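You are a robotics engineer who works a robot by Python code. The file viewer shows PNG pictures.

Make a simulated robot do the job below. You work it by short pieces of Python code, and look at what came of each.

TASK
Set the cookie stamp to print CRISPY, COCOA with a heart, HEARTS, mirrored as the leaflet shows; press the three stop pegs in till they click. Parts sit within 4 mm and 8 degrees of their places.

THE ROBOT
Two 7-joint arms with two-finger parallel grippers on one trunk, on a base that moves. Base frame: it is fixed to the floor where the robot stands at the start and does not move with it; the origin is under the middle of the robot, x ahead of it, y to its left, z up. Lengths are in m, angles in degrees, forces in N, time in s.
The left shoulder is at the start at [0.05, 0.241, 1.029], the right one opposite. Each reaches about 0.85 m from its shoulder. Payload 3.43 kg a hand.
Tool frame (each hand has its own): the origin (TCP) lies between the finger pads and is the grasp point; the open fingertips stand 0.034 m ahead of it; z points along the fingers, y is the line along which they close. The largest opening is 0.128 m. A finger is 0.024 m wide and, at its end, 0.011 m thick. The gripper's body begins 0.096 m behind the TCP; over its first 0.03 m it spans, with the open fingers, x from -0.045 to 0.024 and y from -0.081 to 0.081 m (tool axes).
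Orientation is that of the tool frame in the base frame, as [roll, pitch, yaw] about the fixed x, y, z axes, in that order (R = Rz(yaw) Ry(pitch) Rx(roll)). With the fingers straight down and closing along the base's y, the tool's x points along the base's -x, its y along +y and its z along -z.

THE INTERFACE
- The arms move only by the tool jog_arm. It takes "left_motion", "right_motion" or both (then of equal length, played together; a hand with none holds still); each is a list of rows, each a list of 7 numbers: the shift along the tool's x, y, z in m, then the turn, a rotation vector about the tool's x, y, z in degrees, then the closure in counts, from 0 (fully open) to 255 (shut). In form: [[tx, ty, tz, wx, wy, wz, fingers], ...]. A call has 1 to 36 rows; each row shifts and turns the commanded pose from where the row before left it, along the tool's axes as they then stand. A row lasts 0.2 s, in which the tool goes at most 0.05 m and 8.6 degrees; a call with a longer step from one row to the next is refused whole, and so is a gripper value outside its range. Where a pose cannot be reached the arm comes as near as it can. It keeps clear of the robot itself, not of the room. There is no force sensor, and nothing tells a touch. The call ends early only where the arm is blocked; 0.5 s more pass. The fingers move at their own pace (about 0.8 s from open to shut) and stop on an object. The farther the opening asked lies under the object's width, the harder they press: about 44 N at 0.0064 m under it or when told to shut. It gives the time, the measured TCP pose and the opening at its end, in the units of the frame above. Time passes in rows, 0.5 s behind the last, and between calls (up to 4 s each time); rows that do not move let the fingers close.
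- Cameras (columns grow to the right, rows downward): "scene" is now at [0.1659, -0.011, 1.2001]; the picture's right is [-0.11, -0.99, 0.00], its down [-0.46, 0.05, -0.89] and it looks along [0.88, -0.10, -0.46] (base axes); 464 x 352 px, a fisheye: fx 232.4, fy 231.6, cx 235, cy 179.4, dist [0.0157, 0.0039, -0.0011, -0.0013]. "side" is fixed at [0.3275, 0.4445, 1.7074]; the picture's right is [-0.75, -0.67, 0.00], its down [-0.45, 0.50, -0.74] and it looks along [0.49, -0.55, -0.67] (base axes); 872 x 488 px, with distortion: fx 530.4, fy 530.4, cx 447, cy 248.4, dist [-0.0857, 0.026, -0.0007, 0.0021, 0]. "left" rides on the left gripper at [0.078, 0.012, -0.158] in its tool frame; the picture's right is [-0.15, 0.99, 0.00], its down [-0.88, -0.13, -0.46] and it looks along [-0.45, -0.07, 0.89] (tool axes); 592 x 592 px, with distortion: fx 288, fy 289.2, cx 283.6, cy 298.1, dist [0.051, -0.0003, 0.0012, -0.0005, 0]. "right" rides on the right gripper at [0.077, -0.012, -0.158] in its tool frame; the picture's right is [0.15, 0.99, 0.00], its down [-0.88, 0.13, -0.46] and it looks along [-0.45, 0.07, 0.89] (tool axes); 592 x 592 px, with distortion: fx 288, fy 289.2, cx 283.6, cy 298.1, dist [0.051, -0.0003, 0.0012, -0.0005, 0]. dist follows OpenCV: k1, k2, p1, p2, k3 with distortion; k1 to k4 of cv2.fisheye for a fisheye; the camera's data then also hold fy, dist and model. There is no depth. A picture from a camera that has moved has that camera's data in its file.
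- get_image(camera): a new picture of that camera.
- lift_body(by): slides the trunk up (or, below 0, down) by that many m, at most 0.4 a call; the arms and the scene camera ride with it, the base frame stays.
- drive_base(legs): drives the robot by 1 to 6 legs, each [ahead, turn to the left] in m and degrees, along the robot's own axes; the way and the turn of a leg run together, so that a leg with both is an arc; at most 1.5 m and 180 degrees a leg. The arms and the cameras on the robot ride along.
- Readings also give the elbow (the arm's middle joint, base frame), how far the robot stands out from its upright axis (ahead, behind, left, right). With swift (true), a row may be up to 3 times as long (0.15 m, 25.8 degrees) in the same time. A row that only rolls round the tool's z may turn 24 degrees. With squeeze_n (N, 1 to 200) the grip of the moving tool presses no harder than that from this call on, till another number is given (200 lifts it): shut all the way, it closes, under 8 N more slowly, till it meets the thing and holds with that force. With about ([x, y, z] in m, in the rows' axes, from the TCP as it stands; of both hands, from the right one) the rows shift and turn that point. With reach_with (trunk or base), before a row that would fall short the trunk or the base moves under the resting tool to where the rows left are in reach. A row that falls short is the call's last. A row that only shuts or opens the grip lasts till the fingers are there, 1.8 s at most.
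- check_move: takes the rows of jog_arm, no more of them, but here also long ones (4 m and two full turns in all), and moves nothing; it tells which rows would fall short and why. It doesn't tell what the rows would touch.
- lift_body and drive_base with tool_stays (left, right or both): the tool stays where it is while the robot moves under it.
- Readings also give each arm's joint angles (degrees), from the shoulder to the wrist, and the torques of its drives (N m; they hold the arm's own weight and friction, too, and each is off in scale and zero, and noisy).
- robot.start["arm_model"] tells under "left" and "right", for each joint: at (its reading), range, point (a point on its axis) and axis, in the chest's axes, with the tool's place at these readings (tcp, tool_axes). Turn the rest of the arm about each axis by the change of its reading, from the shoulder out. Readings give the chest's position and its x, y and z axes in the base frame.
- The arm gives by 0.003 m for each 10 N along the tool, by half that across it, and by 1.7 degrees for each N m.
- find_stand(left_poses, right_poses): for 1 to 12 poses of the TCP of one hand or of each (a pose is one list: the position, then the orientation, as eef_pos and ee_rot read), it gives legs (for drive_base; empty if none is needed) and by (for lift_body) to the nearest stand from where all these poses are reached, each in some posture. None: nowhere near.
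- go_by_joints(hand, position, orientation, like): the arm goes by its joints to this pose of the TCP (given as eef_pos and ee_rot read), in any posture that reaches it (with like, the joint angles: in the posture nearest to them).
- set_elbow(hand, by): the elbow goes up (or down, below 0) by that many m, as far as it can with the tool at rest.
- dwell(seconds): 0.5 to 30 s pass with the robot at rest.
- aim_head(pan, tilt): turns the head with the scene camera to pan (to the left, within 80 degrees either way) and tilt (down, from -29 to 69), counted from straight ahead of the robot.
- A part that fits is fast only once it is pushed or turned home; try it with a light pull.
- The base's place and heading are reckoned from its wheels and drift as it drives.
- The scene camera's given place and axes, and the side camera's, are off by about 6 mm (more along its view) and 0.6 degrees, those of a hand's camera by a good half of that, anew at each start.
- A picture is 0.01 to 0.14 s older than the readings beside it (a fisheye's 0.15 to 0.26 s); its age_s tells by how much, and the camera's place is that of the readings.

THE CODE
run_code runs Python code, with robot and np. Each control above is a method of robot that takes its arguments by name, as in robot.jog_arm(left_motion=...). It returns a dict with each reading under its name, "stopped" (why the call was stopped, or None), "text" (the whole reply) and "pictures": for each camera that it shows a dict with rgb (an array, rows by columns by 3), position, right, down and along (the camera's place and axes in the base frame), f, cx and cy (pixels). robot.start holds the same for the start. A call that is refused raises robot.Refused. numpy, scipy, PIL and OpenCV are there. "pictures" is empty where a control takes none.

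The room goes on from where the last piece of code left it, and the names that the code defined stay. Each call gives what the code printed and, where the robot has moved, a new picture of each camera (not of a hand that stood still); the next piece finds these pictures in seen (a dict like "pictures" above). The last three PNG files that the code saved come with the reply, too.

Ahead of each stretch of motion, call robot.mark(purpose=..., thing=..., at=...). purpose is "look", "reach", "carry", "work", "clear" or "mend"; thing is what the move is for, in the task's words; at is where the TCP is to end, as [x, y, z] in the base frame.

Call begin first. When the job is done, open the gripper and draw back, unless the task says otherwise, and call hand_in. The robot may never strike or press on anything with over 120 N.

Request:
begin()

```text
The code runs in /workdir/runs/start0.
t: 0.0
left_eef_pos: [0.4711, 0.1874, 1.0843]
left_ee_rot: [-180.0, 0.0, -180.0]
left_finger_gap: 0.1281
left_joint angles: [124.1, 29.6, -89.0, 72.4, 114.5, -115.2, 48.6]
left_joint torques: [12.53, -1.23, 5.99, -2.36, -0.12, 0.13, 0.02]
left_elbow: [0.2803, 0.3757, 1.1874]
right_eef_pos: [0.3911, -0.2035, 1.1276]
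right_ee_rot: [-180.0, 0.0, 179.9]
right_finger_gap: 0.1278
right_joint angles: [139.2, 36.6, -97.1, 84.3, -51.1, 115.2, -125.8]
right_joint torques: [10.67, -1.5, 5.13, -3.7, 0.0, 0.03, 0.08]
right_elbow: [0.2215, -0.4112, 1.2265]
trunk travel left (down, up): [-0.2, 0.201]
robot x, y, heading: [0.0012, -0.0009, 0.3]
stands out: [0.52, 0.28, 0.44, 0.476]
chest position: [0.0003, 0.0002, 1.0289]
chest axes: [[1.0, 0.0, 0.0], [0.0, 1.0, 0.0], [0.0, 0.0, 1.0]]
head pan, tilt: [-6.5, 27.7]
at 0 s; pictures: scene, right, left, side
```

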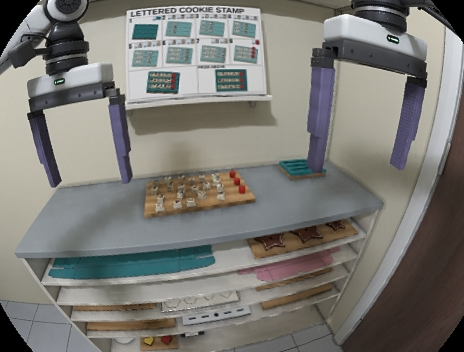

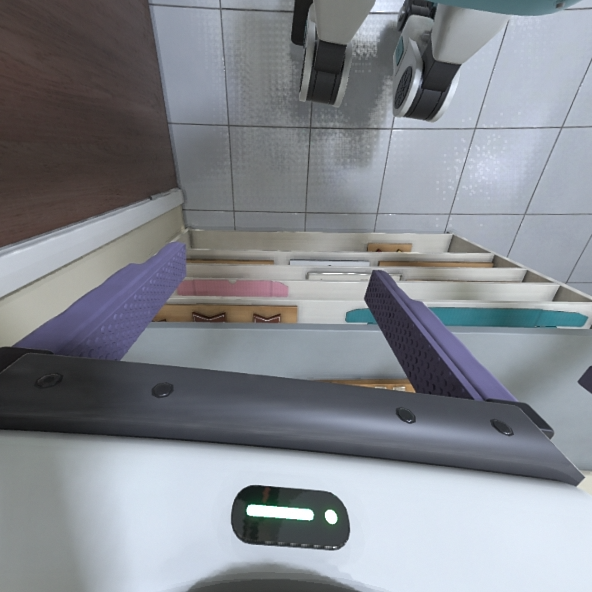

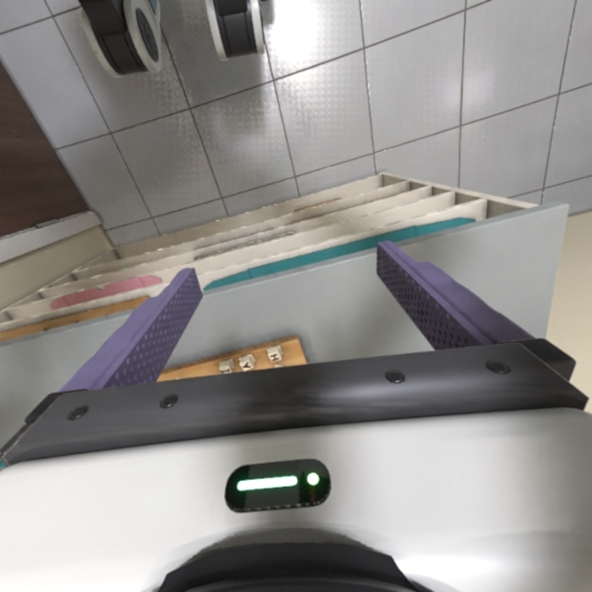

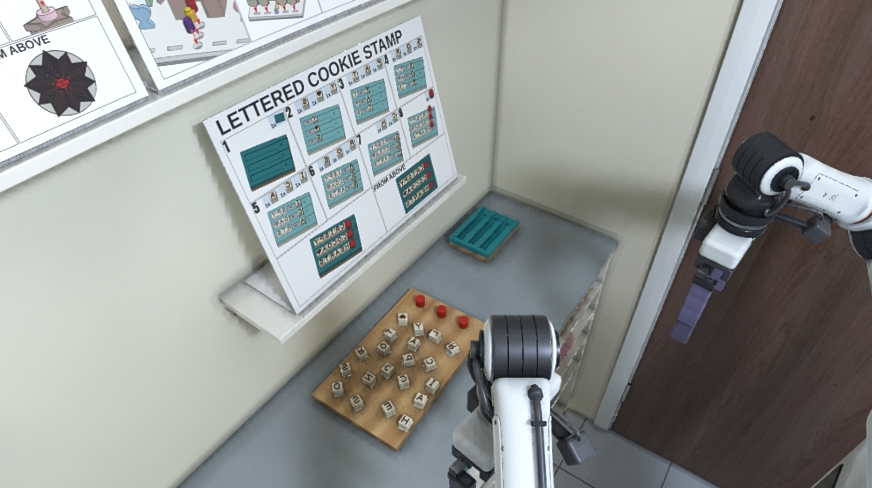

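```python
import cv2, os
from PIL import Image
print(robot.start.keys())
for k,v in robot.start['pictures'].items():
    print(k,{a:(b if a!='rgb' else b.shape) for a,b in v.items()})
print(robot.start['arm_model'])
def crop(img,box,s,name):
    x0,y0,x1,y1=box
    c=cv2.resize(img[y0:y1,x0:x1],None,fx=s,fy=s,interpolation=cv2.INTER_CUBIC)
    Image.fromarray(c).save(name)
P=robot.start['pictures']
crop(P['side']['rgb'],(190,0,480,330),4,'a.png')
crop(P['side']['rgb'],(300,190,540,460),5,'b.png')
crop(P['scene']['rgb'],(110,0,340,230),5,'c.png')
print(os.getcwd())
```

```text
dict_keys(['stopped', 'text', 't', 'left_eef_pos', 'left_ee_rot', 'left_finger_gap', 'left_joint angles', 'left_joint torques', 'left_elbow', 'right_eef_pos', 'right_ee_rot', 'right_finger_gap', 'right_joint angles', 'right_joint torques', 'right_elbow', 'trunk travel left (down, up)', 'robot x, y, heading', 'stands out', 'chest position', 'chest axes', 'head pan, tilt', 'pictures', 'arm_model'])
scene {'position': array([ 0.1659, -0.011 ,  1.2001]), 'right': array([-0.1137, -0.9935,  0.    ]), 'down': array([-0.4611,  0.0528, -0.8858]), 'along': array([ 0.88  , -0.1007, -0.4641]), 'f': 232.4, 'cx': 235.0, 'cy': 179.4, 'fy': 231.6, 'dist': array([ 0.0157,  0.0039, -0.0011, -0.0013]), 'model': 'fisheye', 'age_s': 0.172, 'rgb': (352, 464, 3)}
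right {'position': array([ 0.3119, -0.2154,  1.2856]), 'right': array([-1.466e-01,  9.892e-01,  4.000e-04]), 'down': array([0.8805, 0.1304, 0.4557]), 'along': array([ 0.4507,  0.0671, -0.8901]), 'f': 288.0, 'cx': 283.6, 'cy': 298.1, 'fy': 289.2, 'dist': array([ 0.051 , -0.0003,  0.0012, -0.0005,  0.    ]), 'model': 'radial', 'age_s': 0.022, 'rgb': (592, 592, 3)}
left {'position': array([0.396 , 0.1982, 1.2439]), 'right': array([1.463e-01, 9.892e-01, 1.000e-04]), 'down': array([ 0.8806, -0.1302,  0.4555]), 'along': array([ 0.4506, -0.0666, -0.8902]), 'f': 288.0, 'cx': 283.6, 'cy': 298.1, 'fy': 289.2, 'dist': array([ 0.051 , -0.0003,  0.0012, -0.0005,  0.    ]), 'model': 'radial', 'age_s': 0.031, 'rgb': (592, 592, 3)}
side {'position': array([0.3275, 0.4445, 1.7074]), 'right': array([-0.7451, -0.6669,  0.    ]), 'down': array([-0.4493,  0.502 , -0.739 ]), 'along': array([ 0.4929, -0.5507, -0.6737]), 'f': 530.4, 'cx': 447.0, 'cy': 248.4, 'fy': 530.4, 'dist': array([-0.0857,  0.026 , -0.0007,  0.0021,  0.    ]), 'model': 'radial', 'age_s': 0.056, 'rgb': (488, 872, 3)}
{'left': {'at': [124.06, 29.58, -88.98, 72.35, 114.53, -115.17, 48.6], 'range': [[-66.0, 170.0], [-23.0, 147.0], [-147.0, 147.0], [2.0, 144.0], [-164.0, 164.0], [-115.0, 115.0], [-172.0, 172.0]], 'point': [[0.05, 0.1767, 0.0], [0.05, 0.2411, 0.0], [0.117, 0.2871, 0.0453], [0.2813, 0.3768, 0.1568], [0.3501, 0.3263, 0.2051], [0.4722, 0.1878, 0.2919], [0.4722, 0.1878, 0.2369]], 'axis': [[0.0, -1.0, 0.0], [-0.56, 0.0, 0.8285], [-0.7205, -0.4937, -0.487], [0.5672, -0.0155, -0.8234], [-0.5986, 0.6789, -0.4252], [-0.7501, -0.6613, 0.0], [0.0001, -0.0001, 1.0]], 'slides': [False, False, False, False, False, False, False], 'tcp': [0.4722, 0.1878, 0.0559], 'tool_axes': [[-1.0, 0.0, 0.0001], [0.0, 1.0, 0.0001], [-0.0001,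 0.0001, -1.0]]}, 'right': {'at': [139.17, 36.62, -97.11, 84.32, -51.08, 115.16, -125.78], 'range': [[-66.0, 170.0], [-23.0, 147.0], [-147.0, 147.0], [2.0, 144.0], [-164.0, 164.0], [-115.0, 115.0], [-172.0, 172.0]], 'point': [[0.05, -0.1768, 0.0], [0.05, -0.2412, 0.0], [0.0988, -0.2966, 0.0565], [0.2223, -0.4101, 0.1956], [0.2827, -0.3532, 0.2478], [0.3908, -0.2035, 0.3346], [0.3908, -0.2035, 0.2796]], 'axis': [[0.0, -1.0, 0.0], [0.7567, 0.0, -0.6538], [0.5247, -0.5965, 0.6073], [-0.7026, 0.0993, 0.7046], [0.5302, 0.7335, 0.4253], [-0.8107, 0.5855, 0.0008], [-0.0005, 0.0006, -1.0]], 'slides': [False, False, False, False, False, False, False], 'tcp': [0.3907, -0.2034, 0.0986], 'tool_axes': [[-1.0, 0.0011, 0.0005], [0.0011, 1.0, 0.0006], [-0.0005, 0.0006, -1.0]]}}
/workdir/runs/start0
at 0 s; pictures: a.png, b.png, c.png
```

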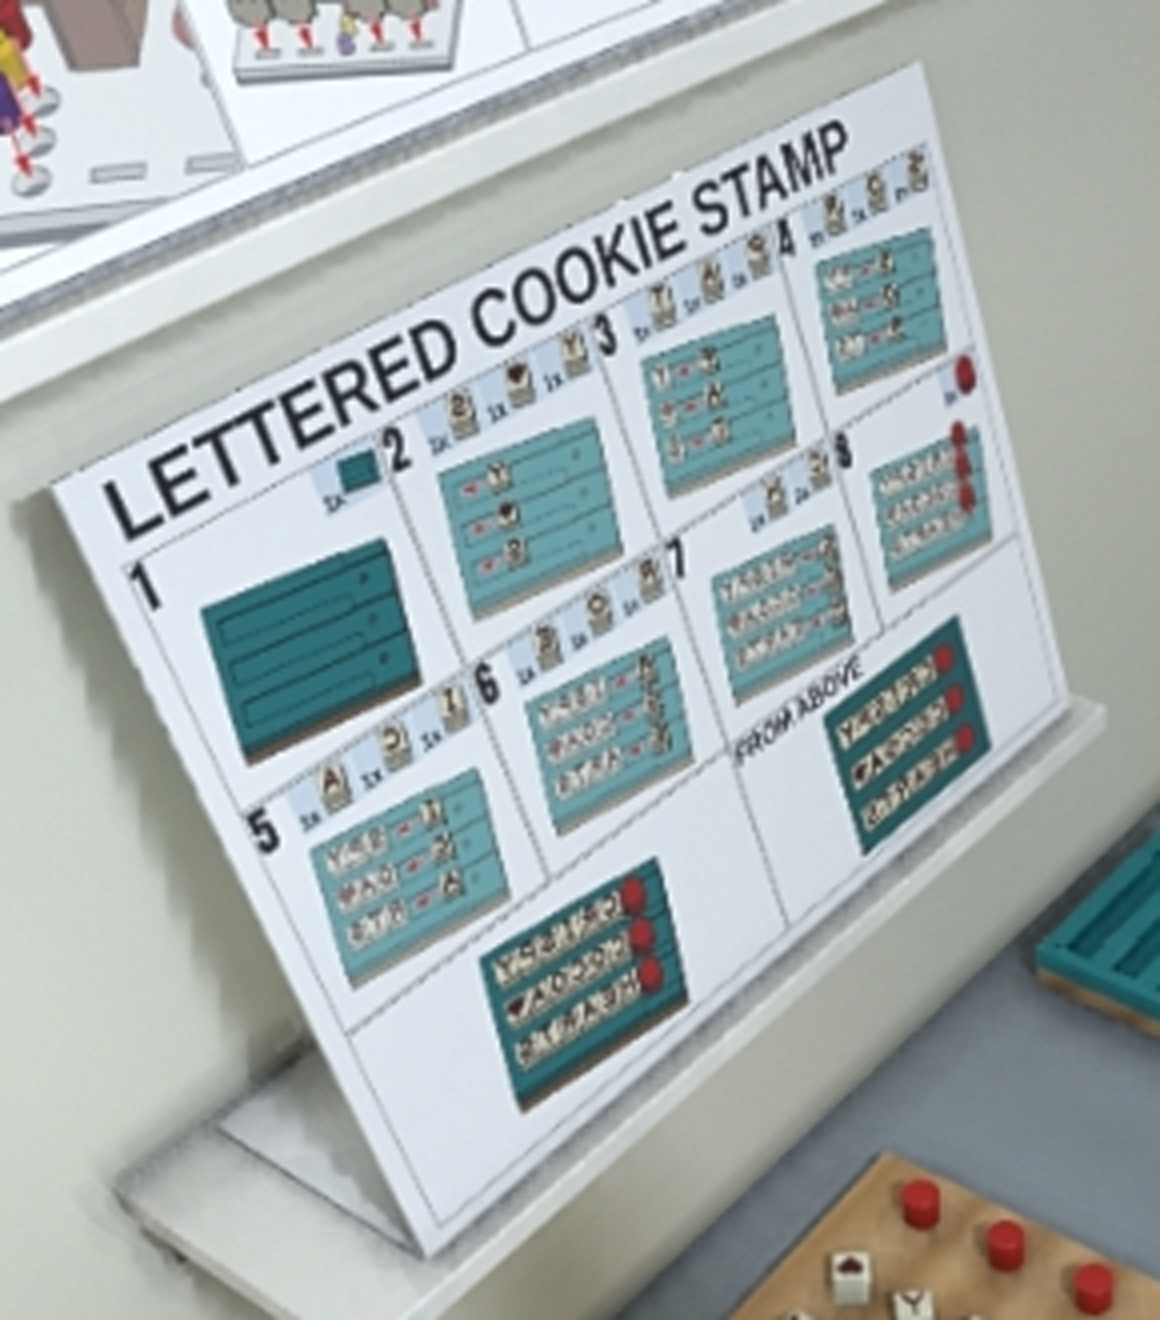

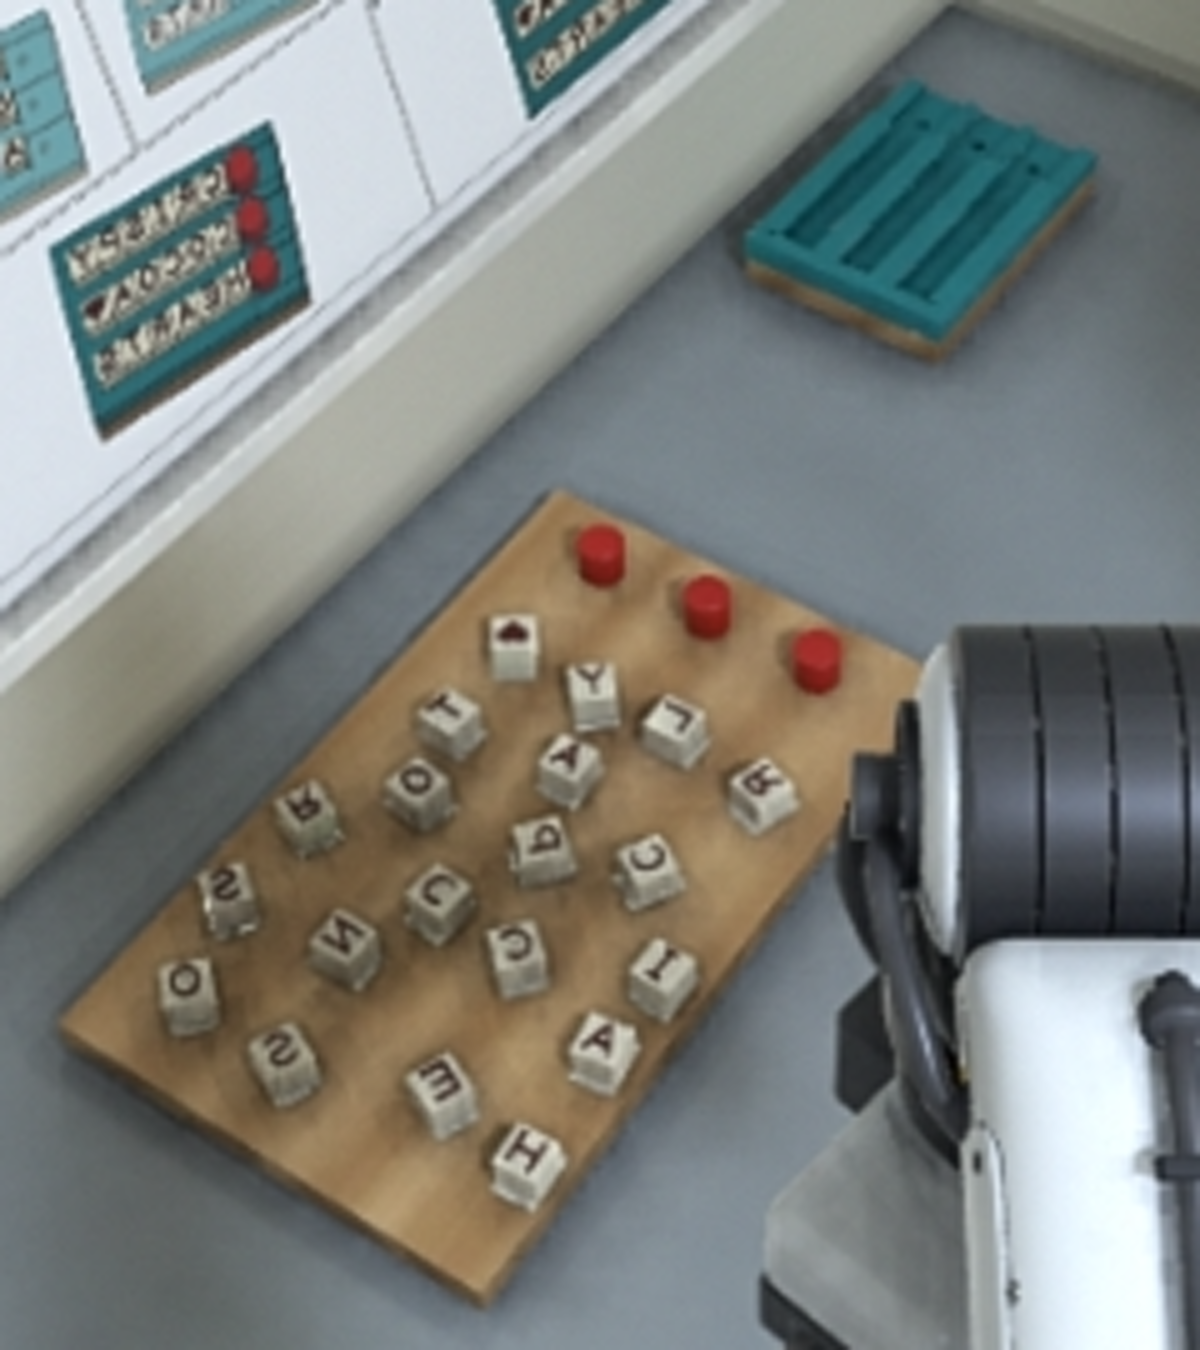

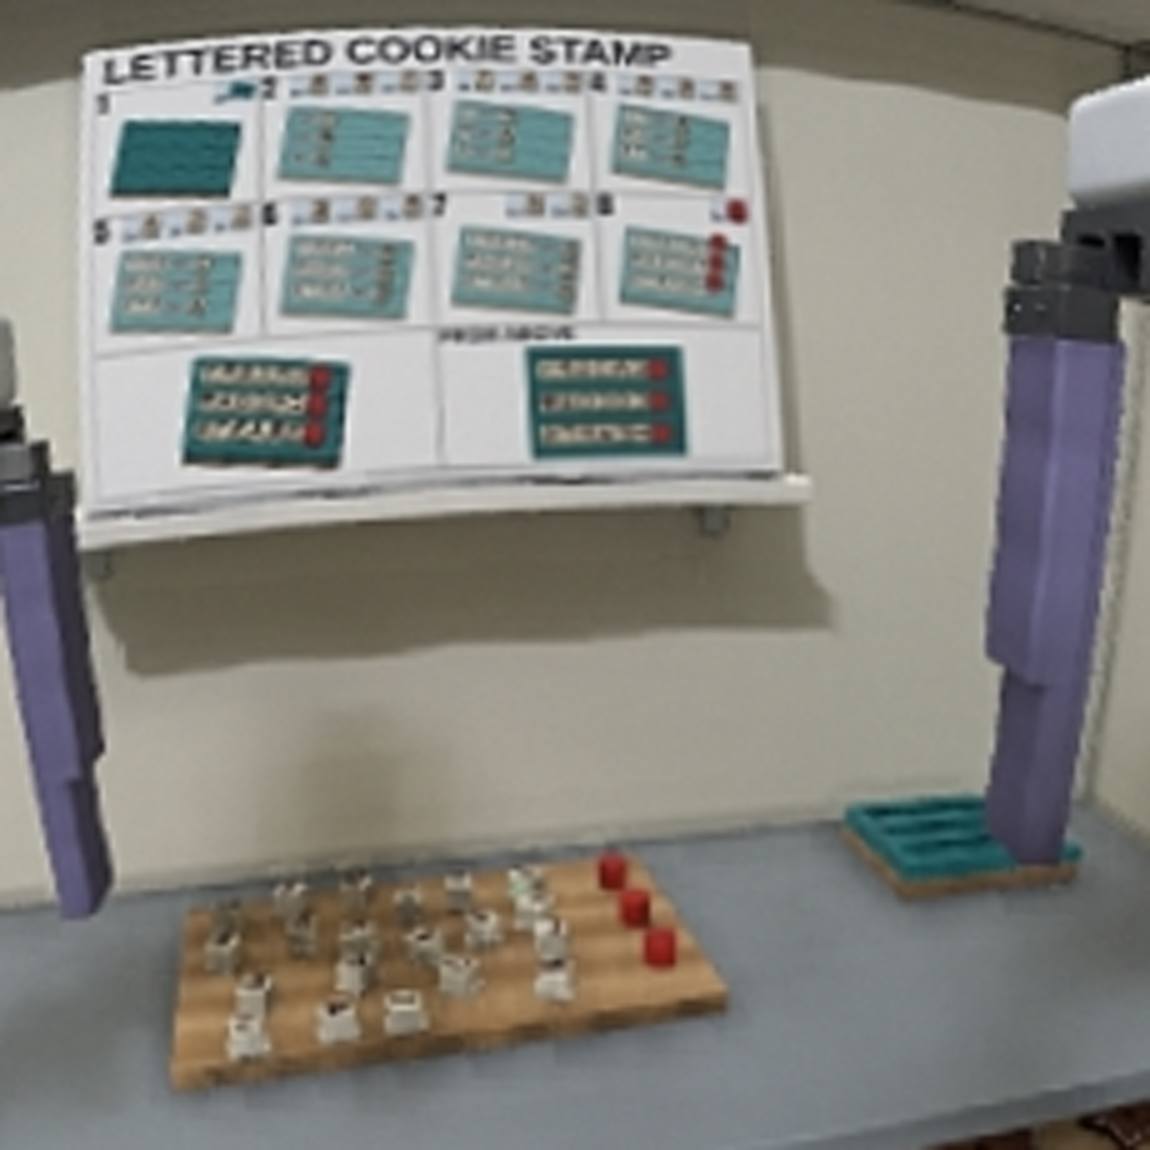

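```python
from scipy.spatial.transform import Rotation as Rot
from scipy.optimize import least_squares
def Kof(c): return np.array([[c['f'],0,c['cx']],[0,c.get('fy',c['f']),c['cy']],[0,0,1.]])
def Rof(c):
    R=np.array([c['right'],c['down'],c['along']],float).T
    U,S,Vt=np.linalg.svd(R); return U@Vt
def ray(c,uv):
    uv=np.array(uv,float).reshape(-1,1,2)
    if c['model']=='fisheye': n=cv2.fisheye.undistortPoints(uv,Kof(c),np.array(c['dist'],float))
    else: n=cv2.undistortPointsIter(uv,Kof(c),np.array(c['dist'],float),None,None,(3,100,1e-9))
    n=n.reshape(-1,2); d=np.c_[n,np.ones(len(n))]@Rof(c).T
    return d/np.linalg.norm(d,axis=1,keepdims=True)
def proj(c,X):
    X=np.array(X,float).reshape(-1,3); Xc=(X-c['position'])@Rof(c)
    if c['model']=='fisheye': u,_=cv2.fisheye.projectPoints(Xc.reshape(-1,1,3),np.zeros(3),np.zeros(3),Kof(c),np.array(c['dist'],float))
    else: u,_=cv2.projectPoints(Xc.reshape(-1,1,3),np.zeros(3),np.zeros(3),Kof(c),np.array(c['dist'],float))
    return u.reshape(-1,2)
def onz(c,uv,z):
    d=ray(c,uv); t=(z-c['position'][2])/d[:,2]; return c['position']+d*t[:,None]
def tri(obs):
    A=np.zeros((3,3));b=np.zeros(3)
    for c,uv in obs:
        d=ray(c,uv)[0];M=np.eye(3)-np.outer(d,d);A+=M;b+=M@c['position']
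    X=np.linalg.solve(A,b)
    return X,[float(np.linalg.norm(np.cross(ray(c,uv)[0],X-c['position']))) for c,uv in obs]
def plane_img(c,o,ex,ey,w,h,res):
    # o is top-left, ex to right, ey down
    nx=int(w/res);ny=int(h/res)
    gx,gy=np.meshgrid(np.arange(nx)*res,np.arange(ny)*res)
    X=np.array(o)+gx[...,None]*np.array(ex)+gy[...,None]*np.array(ey)
    u=proj(c,X.reshape(-1,3)).reshape(ny,nx,2).astype(np.float32)
    return cv2.remap(c['rgb'],u[...,0],u[...,1],cv2.INTER_CUBIC)
np.set_printoptions(precision=4,suppress=True,linewidth=150)
sc,sd=P['scene'],P['side']
def a_(x,y): return (190+x/4-.4,y/4-.4)
def b_(x,y): return (300+x/5-.4,190+y/5-.4)
def c_(x,y): return (110+x/5-.4,y/5-.4)
pts={'peg1':(b_(601,543),c_(611,862)),'peg2':(b_(707,594),c_(633,897)),'peg3':(b_(817,646),c_(660,937)),
'board far right':(b_(556,490),c_(633,847)),'board near left':(b_(485,1292),c_(172,1068)),'board far left':(b_(60,1022),c_(188,908)),
'stamp near left top':(b_(940,322),c_(897,868)),'stamp far left top':(b_(748,235),c_(845,805)),'stamp near right':(b_(1098,155),c_(1083,850)),
'leaf TL':(a_(52,487),c_(84,52)),'leaf TR':(a_(920,62),c_(750,42)),'leaf BR':(a_(1072,718),c_(782,470)),'leaf BL':(a_(428,1260),c_(85,512)),
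'H':(b_(528,1150),c_(246,1026)),'heart':(b_(513,632),c_(522,874))}
T={}
for k,(a,b) in pts.items():
    T[k]=tri([(sd,a),(sc,b)]); print(k,T[k])
```

```text
peg1 (array([ 0.8841, -0.0865,  0.8554]), [0.006080717835712167, 0.006080717835712113])
peg2 (array([ 0.8305, -0.0954,  0.8554]), [0.006139486717845803, 0.006139486717846001])
peg3 (array([ 0.7779, -0.1056,  0.8544]), [0.005984021470631253, 0.005984021470631261])
board far right (array([ 0.9309, -0.1061,  0.8426]), [0.004298320635282975, 0.004298320635282914])
board near left (array([0.6826, 0.1793, 0.8397]), [0.0028235105962058633, 0.002823510596205695])
board far left (array([0.8787, 0.2124, 0.8383]), [0.0038346723022627404, 0.0038346723022626714])
stamp near left top (array([ 0.8629, -0.2896,  0.8531]), [0.01019841170774559, 0.010198411707745476])
stamp far left top (array([ 0.9738, -0.281 ,  0.8523]), [0.006933764912703175, 0.006933764912703357])
stamp near right (array([ 0.8877, -0.4508,  0.8459]), [0.00750099419180185, 0.007500994191801594])
leaf TL (array([0.9002, 0.2313, 1.4104]), [0.002494424860717921, 0.0024944248607177695])
leaf TR (array([ 0.955 , -0.1845,  1.4111]), [0.004274358194264112, 0.0042743581942643934])
leaf BR (array([ 0.8702, -0.1893,  1.1221]), [0.003269812801647839, 0.0032698128016479576])
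leaf BL (array([0.8203, 0.2212, 1.1233]), [0.0024219081141330138, 0.0024219081141331152])
H (array([0.7034, 0.1367, 0.8531]), [0.004352684311499497, 0.004352684311499472])
heart (array([ 0.8765, -0.0255,  0.8542]), [0.007040360323176921, 0.007040360323176978])
at 0 s; pictures: none, as the robot has not moved
```

```python
ims=[robot.get_image(camera='side')['pictures']['side'] for i in range(4)]
sd2=dict(sd); sd2['rgb']=np.mean([i['rgb'].astype(float) for i in ims]+[sd['rgb'].astype(float)],0).astype(np.uint8)
TL,TR,BL=T['leaf TL'][0],T['leaf TR'][0],T['leaf BL'][0]
ex=(TR-TL)/np.linalg.norm(TR-TL);ey=BL-TL;ey-=ex*(ey@ex);ey/=np.linalg.norm(ey)
L=plane_img(sd2,TL-0.01*ex-0.01*ey,ex,ey,0.44,0.32,0.00025)
Image.fromarray(L).save('a.png')
B=plane_img(sd2,[1.05,0.28,0.853],[0,-1,0],[-1,0,0],0.8,0.45,0.0005)
Image.fromarray(B).save('b.png')
```

```text
at 0 s; pictures: a.png, b.png
```

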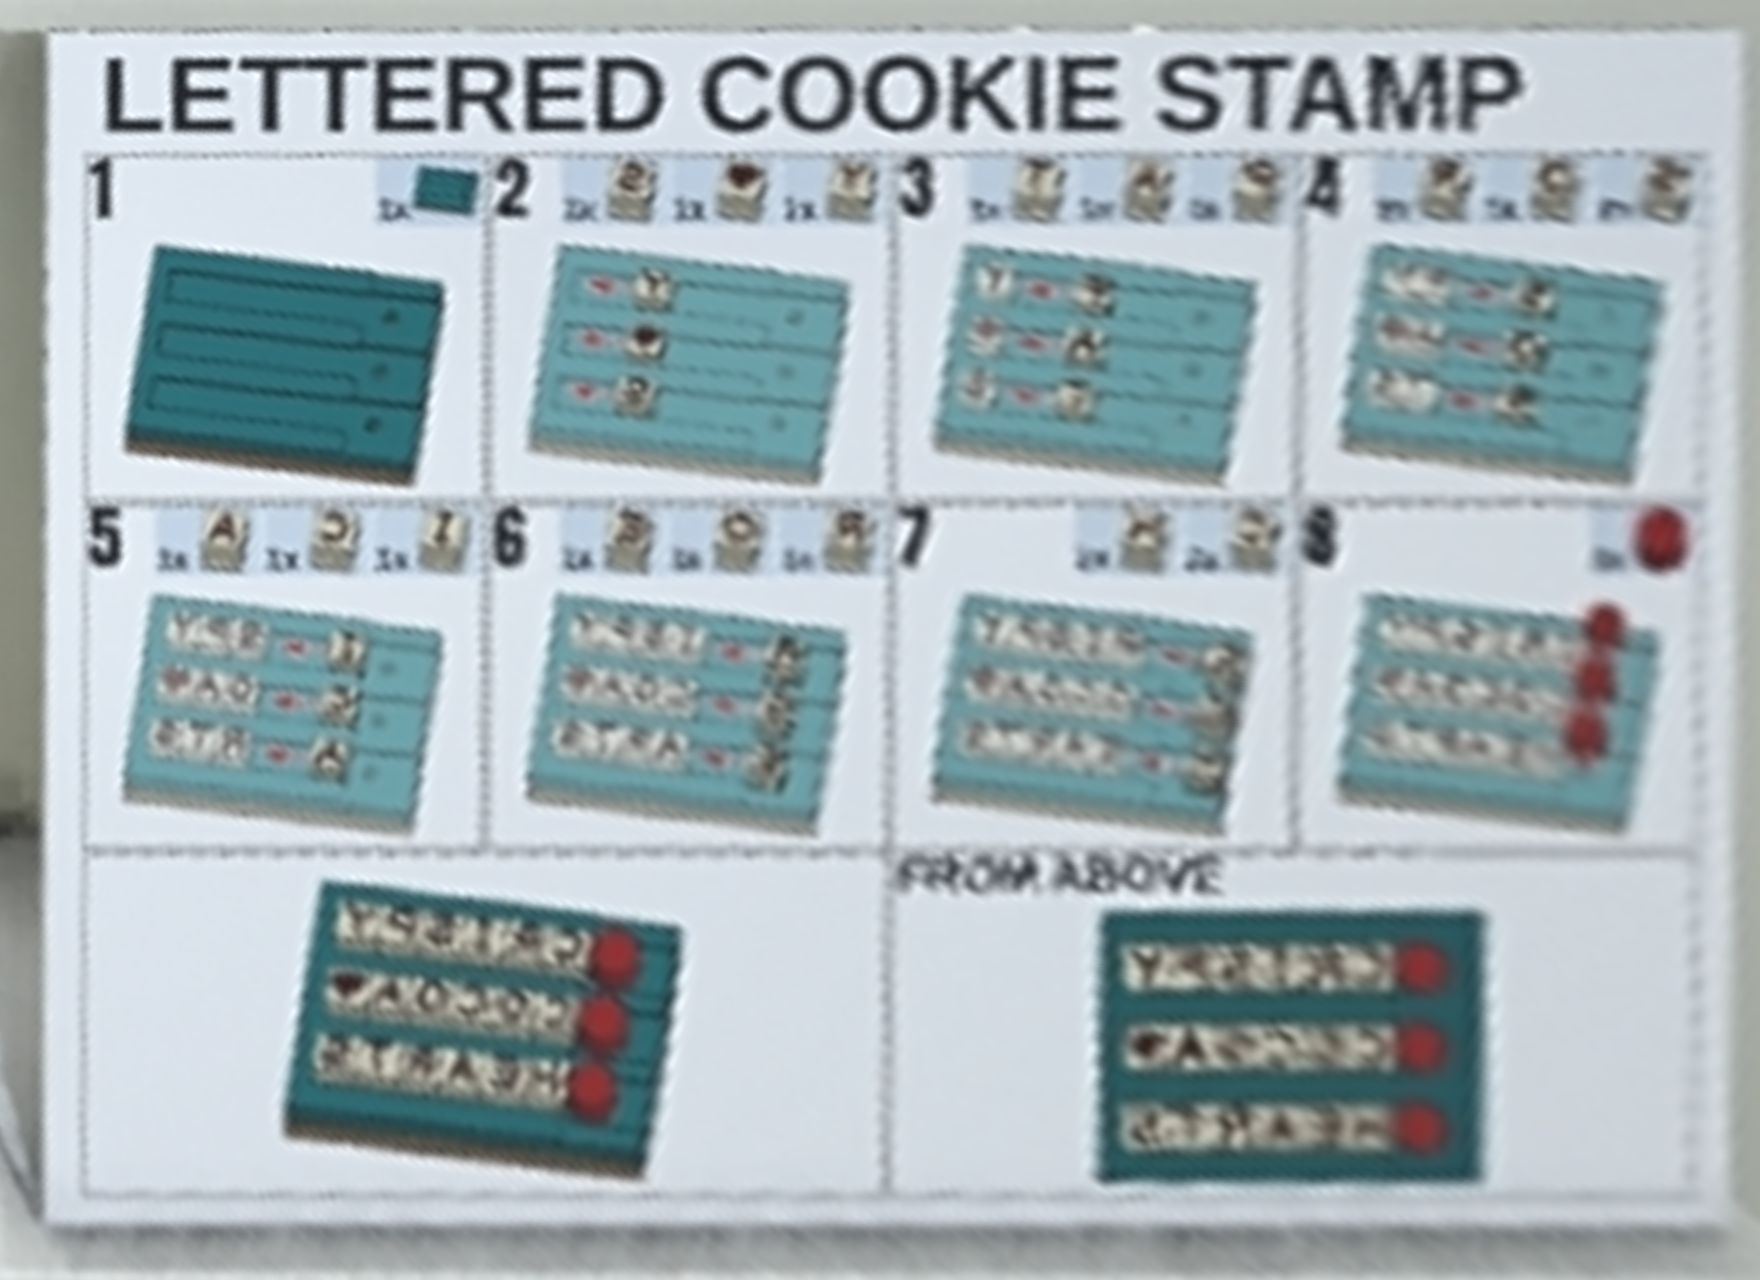

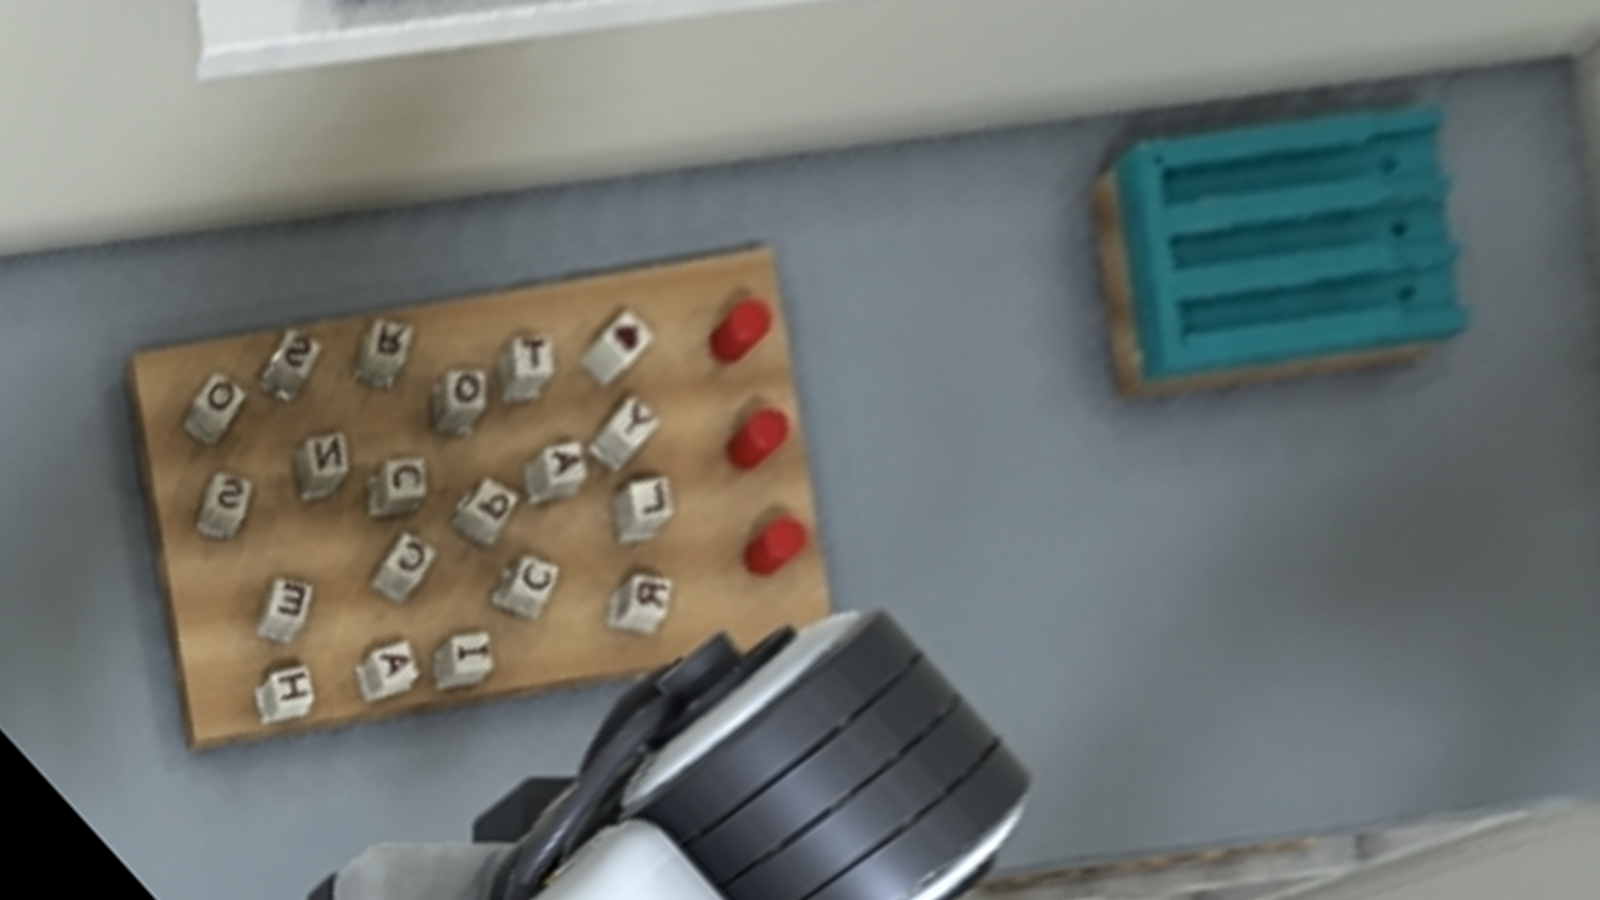

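```python
crop(sd2['rgb'],(400,140,660,300),6,'a.png')
crop(sd2['rgb'],(190,240,350,380),8,'b.png')
crop(sc['rgb'],(0,60,464,300),4,'c.png')
```

```text
at 0 s; pictures: a.png, b.png, c.png
```

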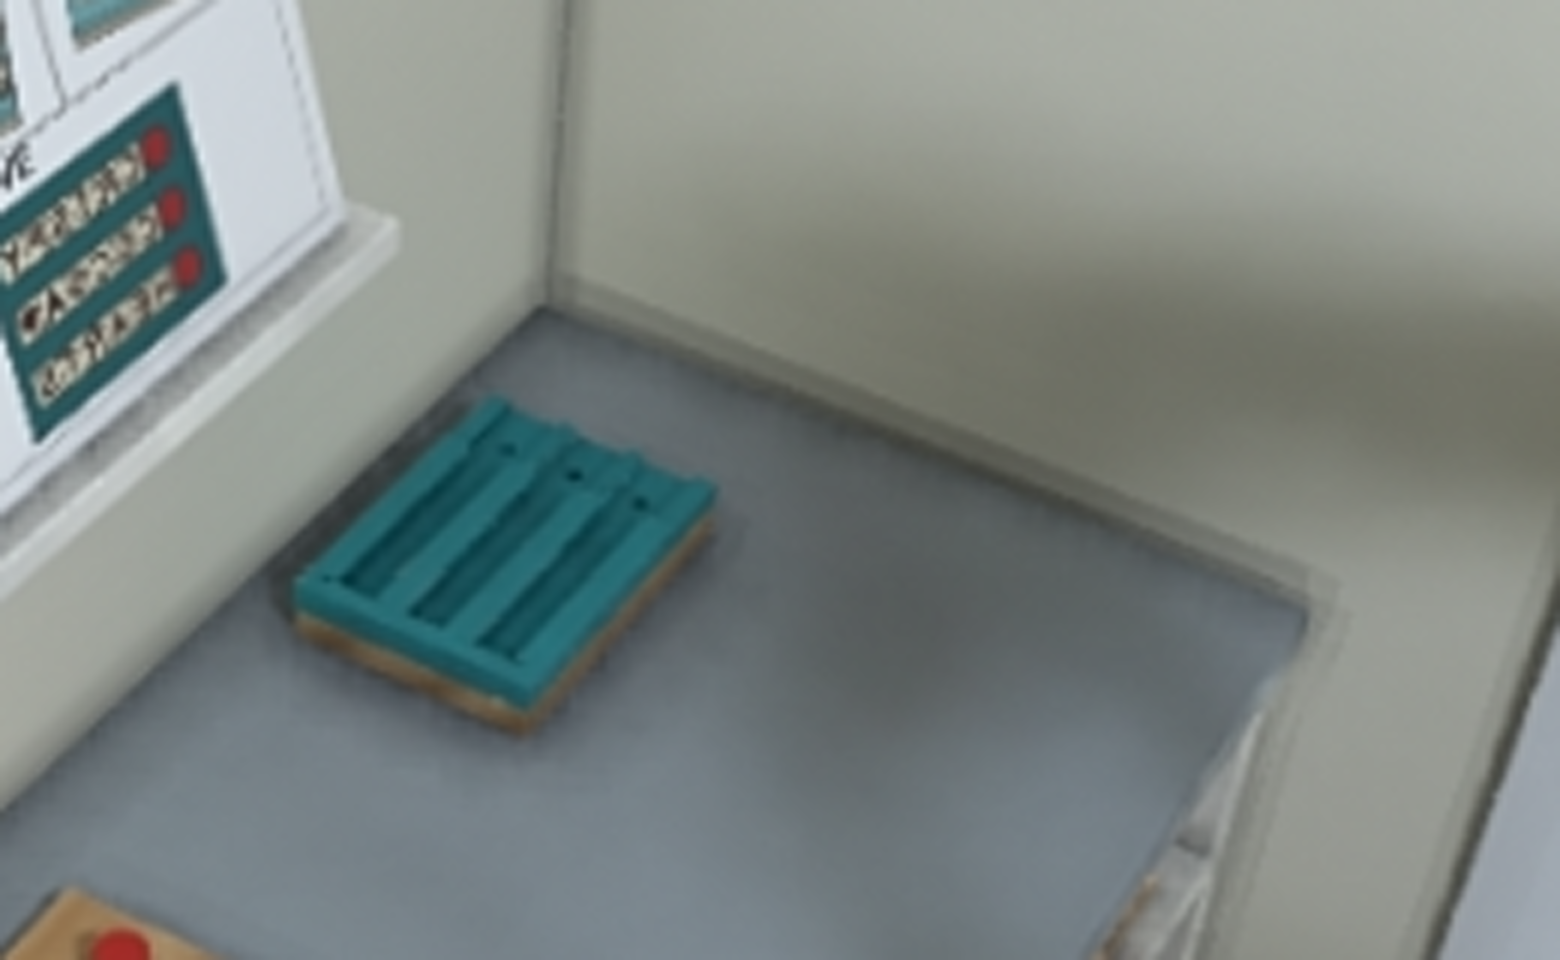

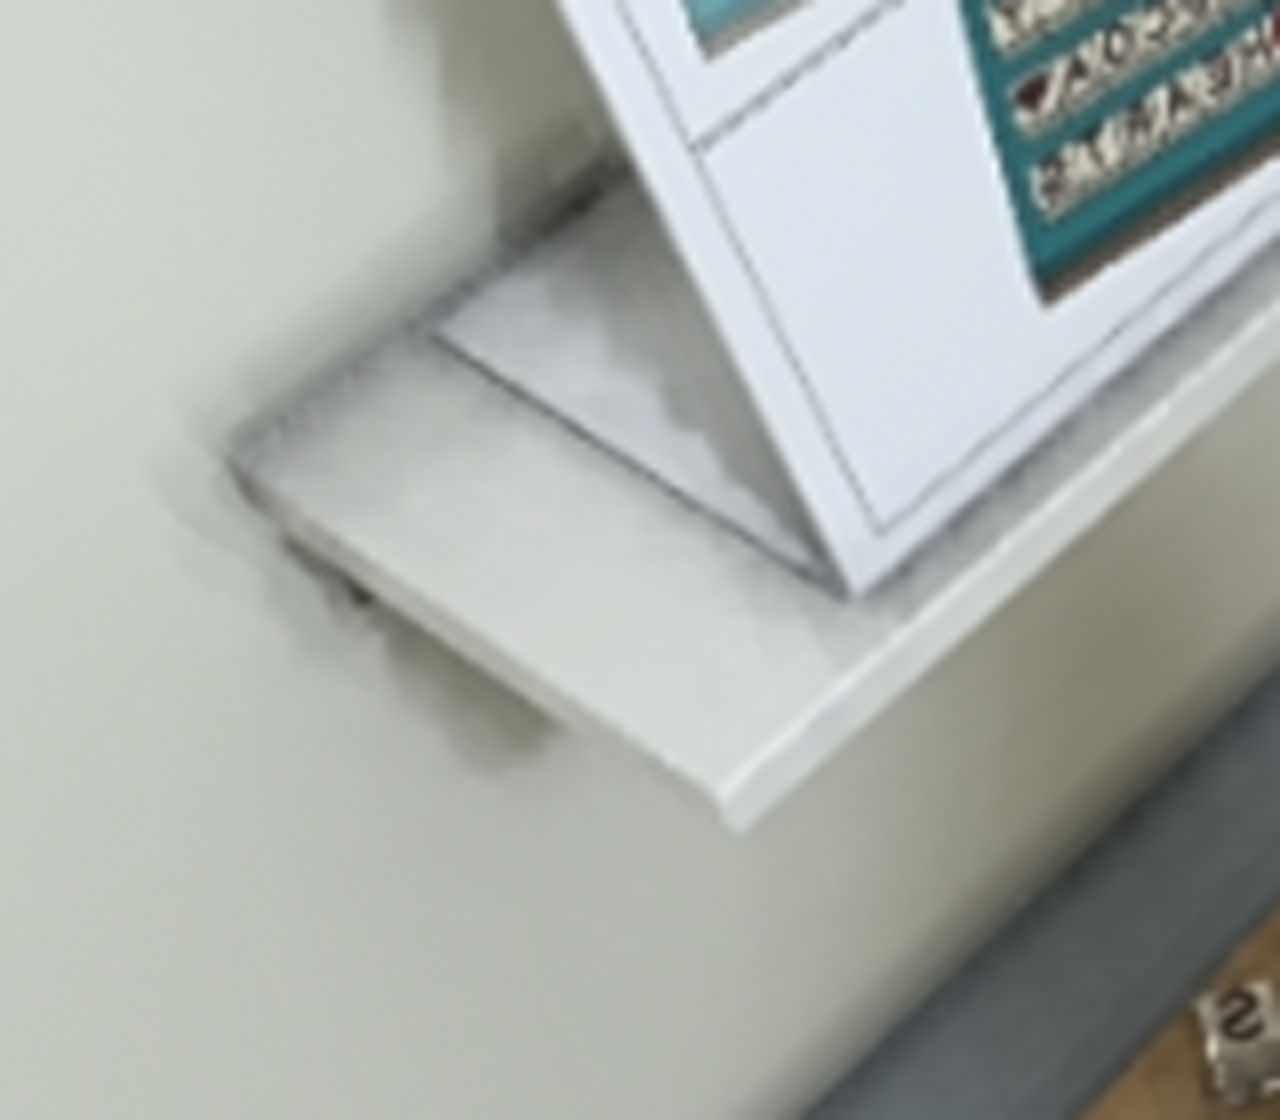

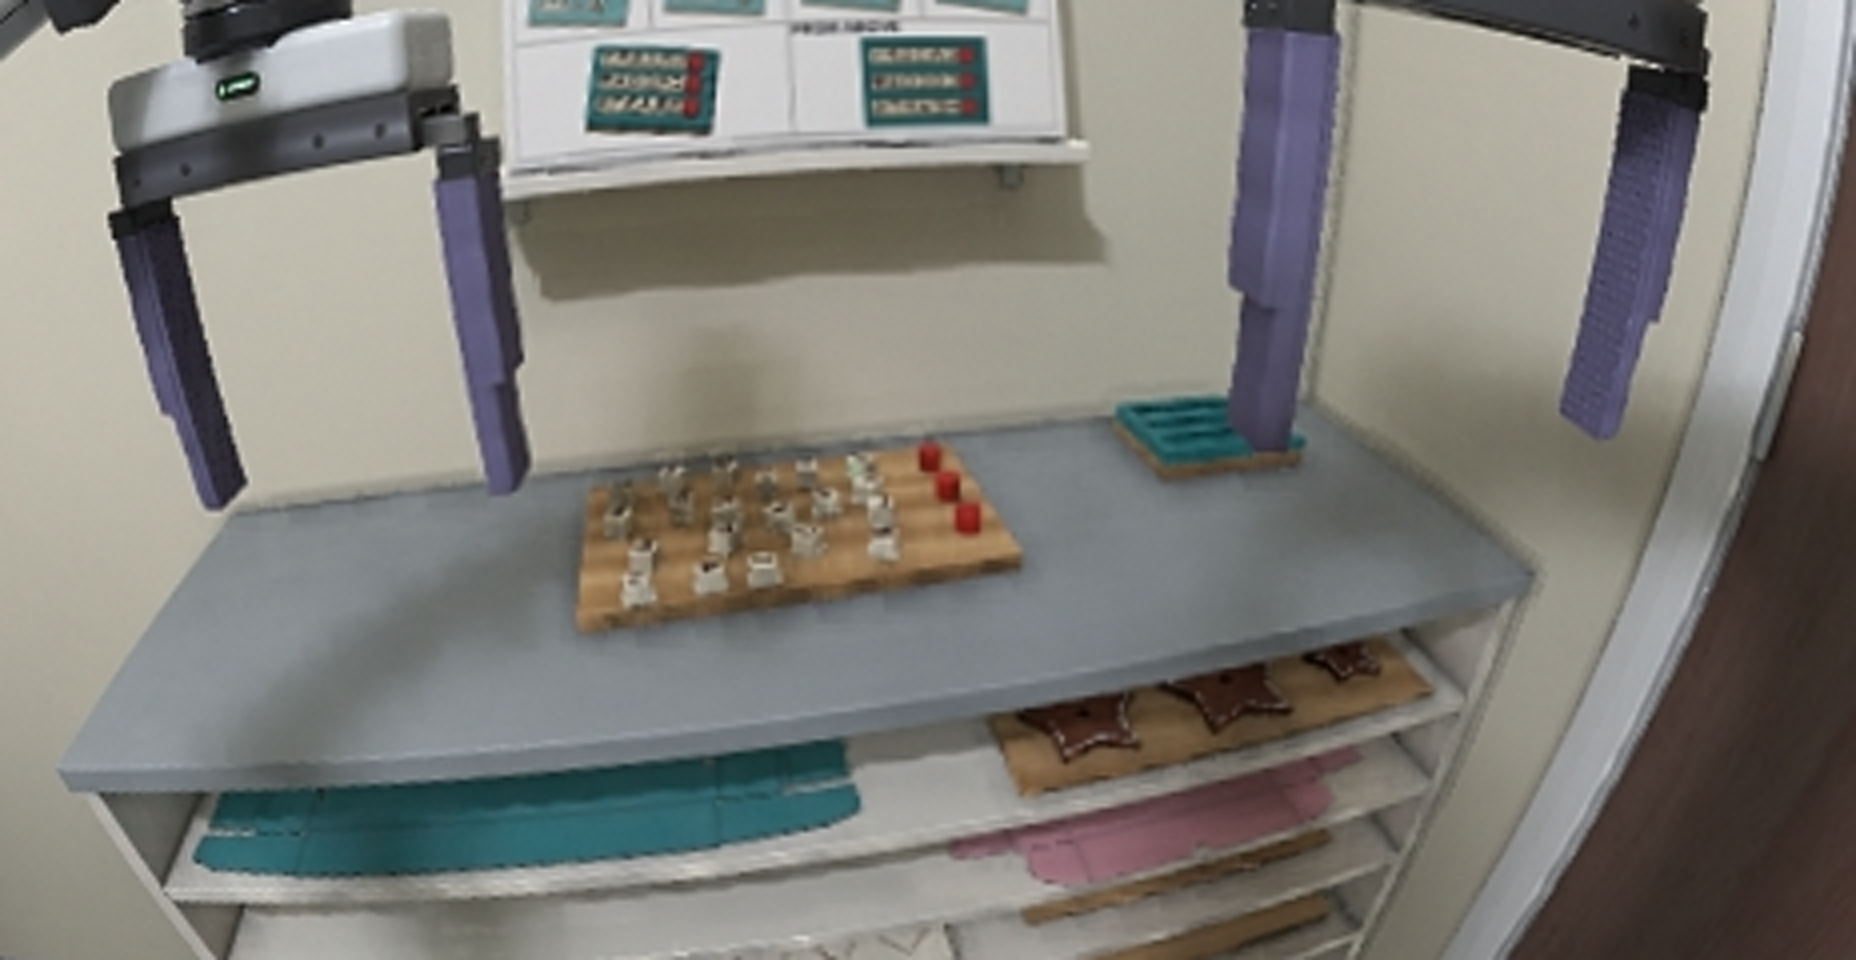

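```python
def a2(x,y): return (400+x/6-.42,140+y/6-.42)
def b2(x,y): return (190+x/8-.44,240+y/8-.44)
def c2(x,y): return (x/4-.375,60+y/4-.375)
crop(P['left']['rgb'],(130,180,592,400),4,'a.png')
obs={k:{'side':a,'scene':b} for k,(a,b) in pts.items()}
obs['shelf R top']={'side':a2(393,218),'scene':c2(1088,144)}
obs['counter FR']={'side':a2(1308,615),'scene':c2(1533,573)}
obs['counter BR']={'side':a2(545,307),'scene':c2(1312,403)}
obs['counter FL']={'scene':c2(58,770),'left':(568.5,204.5)}
obs['board near left']['left']=(299,337)
obs['H']['left']=(275,355)
def adj(c,p):
    c=dict(c);R=Rot.from_rotvec(p[3:6]).as_matrix()@Rof(c)
    c['position']=c['position']+p[:3];c['right'],c['down'],c['along']=R.T;return c
cams={'side':sd2,'scene':sc,'left':P['left']}
names=list(obs);X0=np.array([tri([(cams[c],u) for c,u in obs[n].items()])[0] for n in names])
def res(p):
    cs={k:adj(cams[k],p[6*i:6*i+6]) for i,k in enumerate(cams)}
    X=p[18:].reshape(-1,3);r=[]
    for n,x in zip(names,X):
        for c,u in obs[n].items(): r+=list((proj(cs[c],x)[0]-u)/0.6)
    for i,s in enumerate([1,1,.55]): r+=list(p[6*i:6*i+3]/(0.005*s))+list(p[6*i+3:6*i+6]/(0.007*s))
    return np.array(r)
s=least_squares(res,np.r_[np.zeros(18),X0.ravel()],loss='soft_l1')
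print(s.x[:18].reshape(3,6),s.cost)
for n,x in zip(names,s.x[18:].reshape(-1,3)): print(n,x)
sdA=adj(sd2,s.x[:6]);scA=adj(sc,s.x[6:12])
G=dict(zip(names,s.x[18:].reshape(-1,3)))
zs=G['shelf R top'][2]
print('shelf L front',onz(sdA,b2(722,790),zs),'L back',onz(sdA,b2(228,455),zs))
zc=G['counter FR'][2]
print('wall line',onz(sdA,[a2(0,812),a2(545,307),(178,487)],zc))
```

```text
[[ 0.0007  0.001  -0.0026  0.0069  0.0027 -0.0025]
 [-0.0026 -0.0017  0.0001 -0.0043 -0.0008  0.0016]
 [ 0.0005  0.0002  0.0007  0.0003 -0.0007  0.0005]] 9.108442607886396
peg1 [ 0.8818 -0.0846  0.8524]
peg2 [ 0.8285 -0.0936  0.8522]
peg3 [ 0.7761 -0.1039  0.8508]
board far right [ 0.9278 -0.1032  0.8395]
board near left [0.683  0.1828 0.8335]
board far left [0.8792 0.2149 0.8333]
stamp near left top [ 0.8589 -0.289   0.8515]
stamp far left top [ 0.9676 -0.277   0.8517]
stamp near right [ 0.8789 -0.4434  0.8475]
leaf TL [0.8957 0.2327 1.4085]
leaf TR [ 0.9464 -0.18    1.408 ]
leaf BR [ 0.8642 -0.1848  1.12  ]
leaf BL [0.8187 0.2236 1.1208]
H [0.7042 0.1386 0.8471]
heart [ 0.8753 -0.0244  0.851 ]
shelf R top [ 0.8632 -0.2049  1.1162]
counter FR [ 0.6612 -0.565   0.8229]
counter BR [ 1.0401 -0.5348  0.8123]
counter FL [0.5319 0.5874 0.803 ]
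shelf L front [[0.8047 0.2644 1.1162]] L back [[0.9415 0.2816 1.1162]]
wall line [[ 0.9866 -0.1243  0.8229]
 [ 1.0311 -0.5215  0.8229]
 [ 0.9099  0.4824  0.8229]]
at 0 s; pictures: a.png
```

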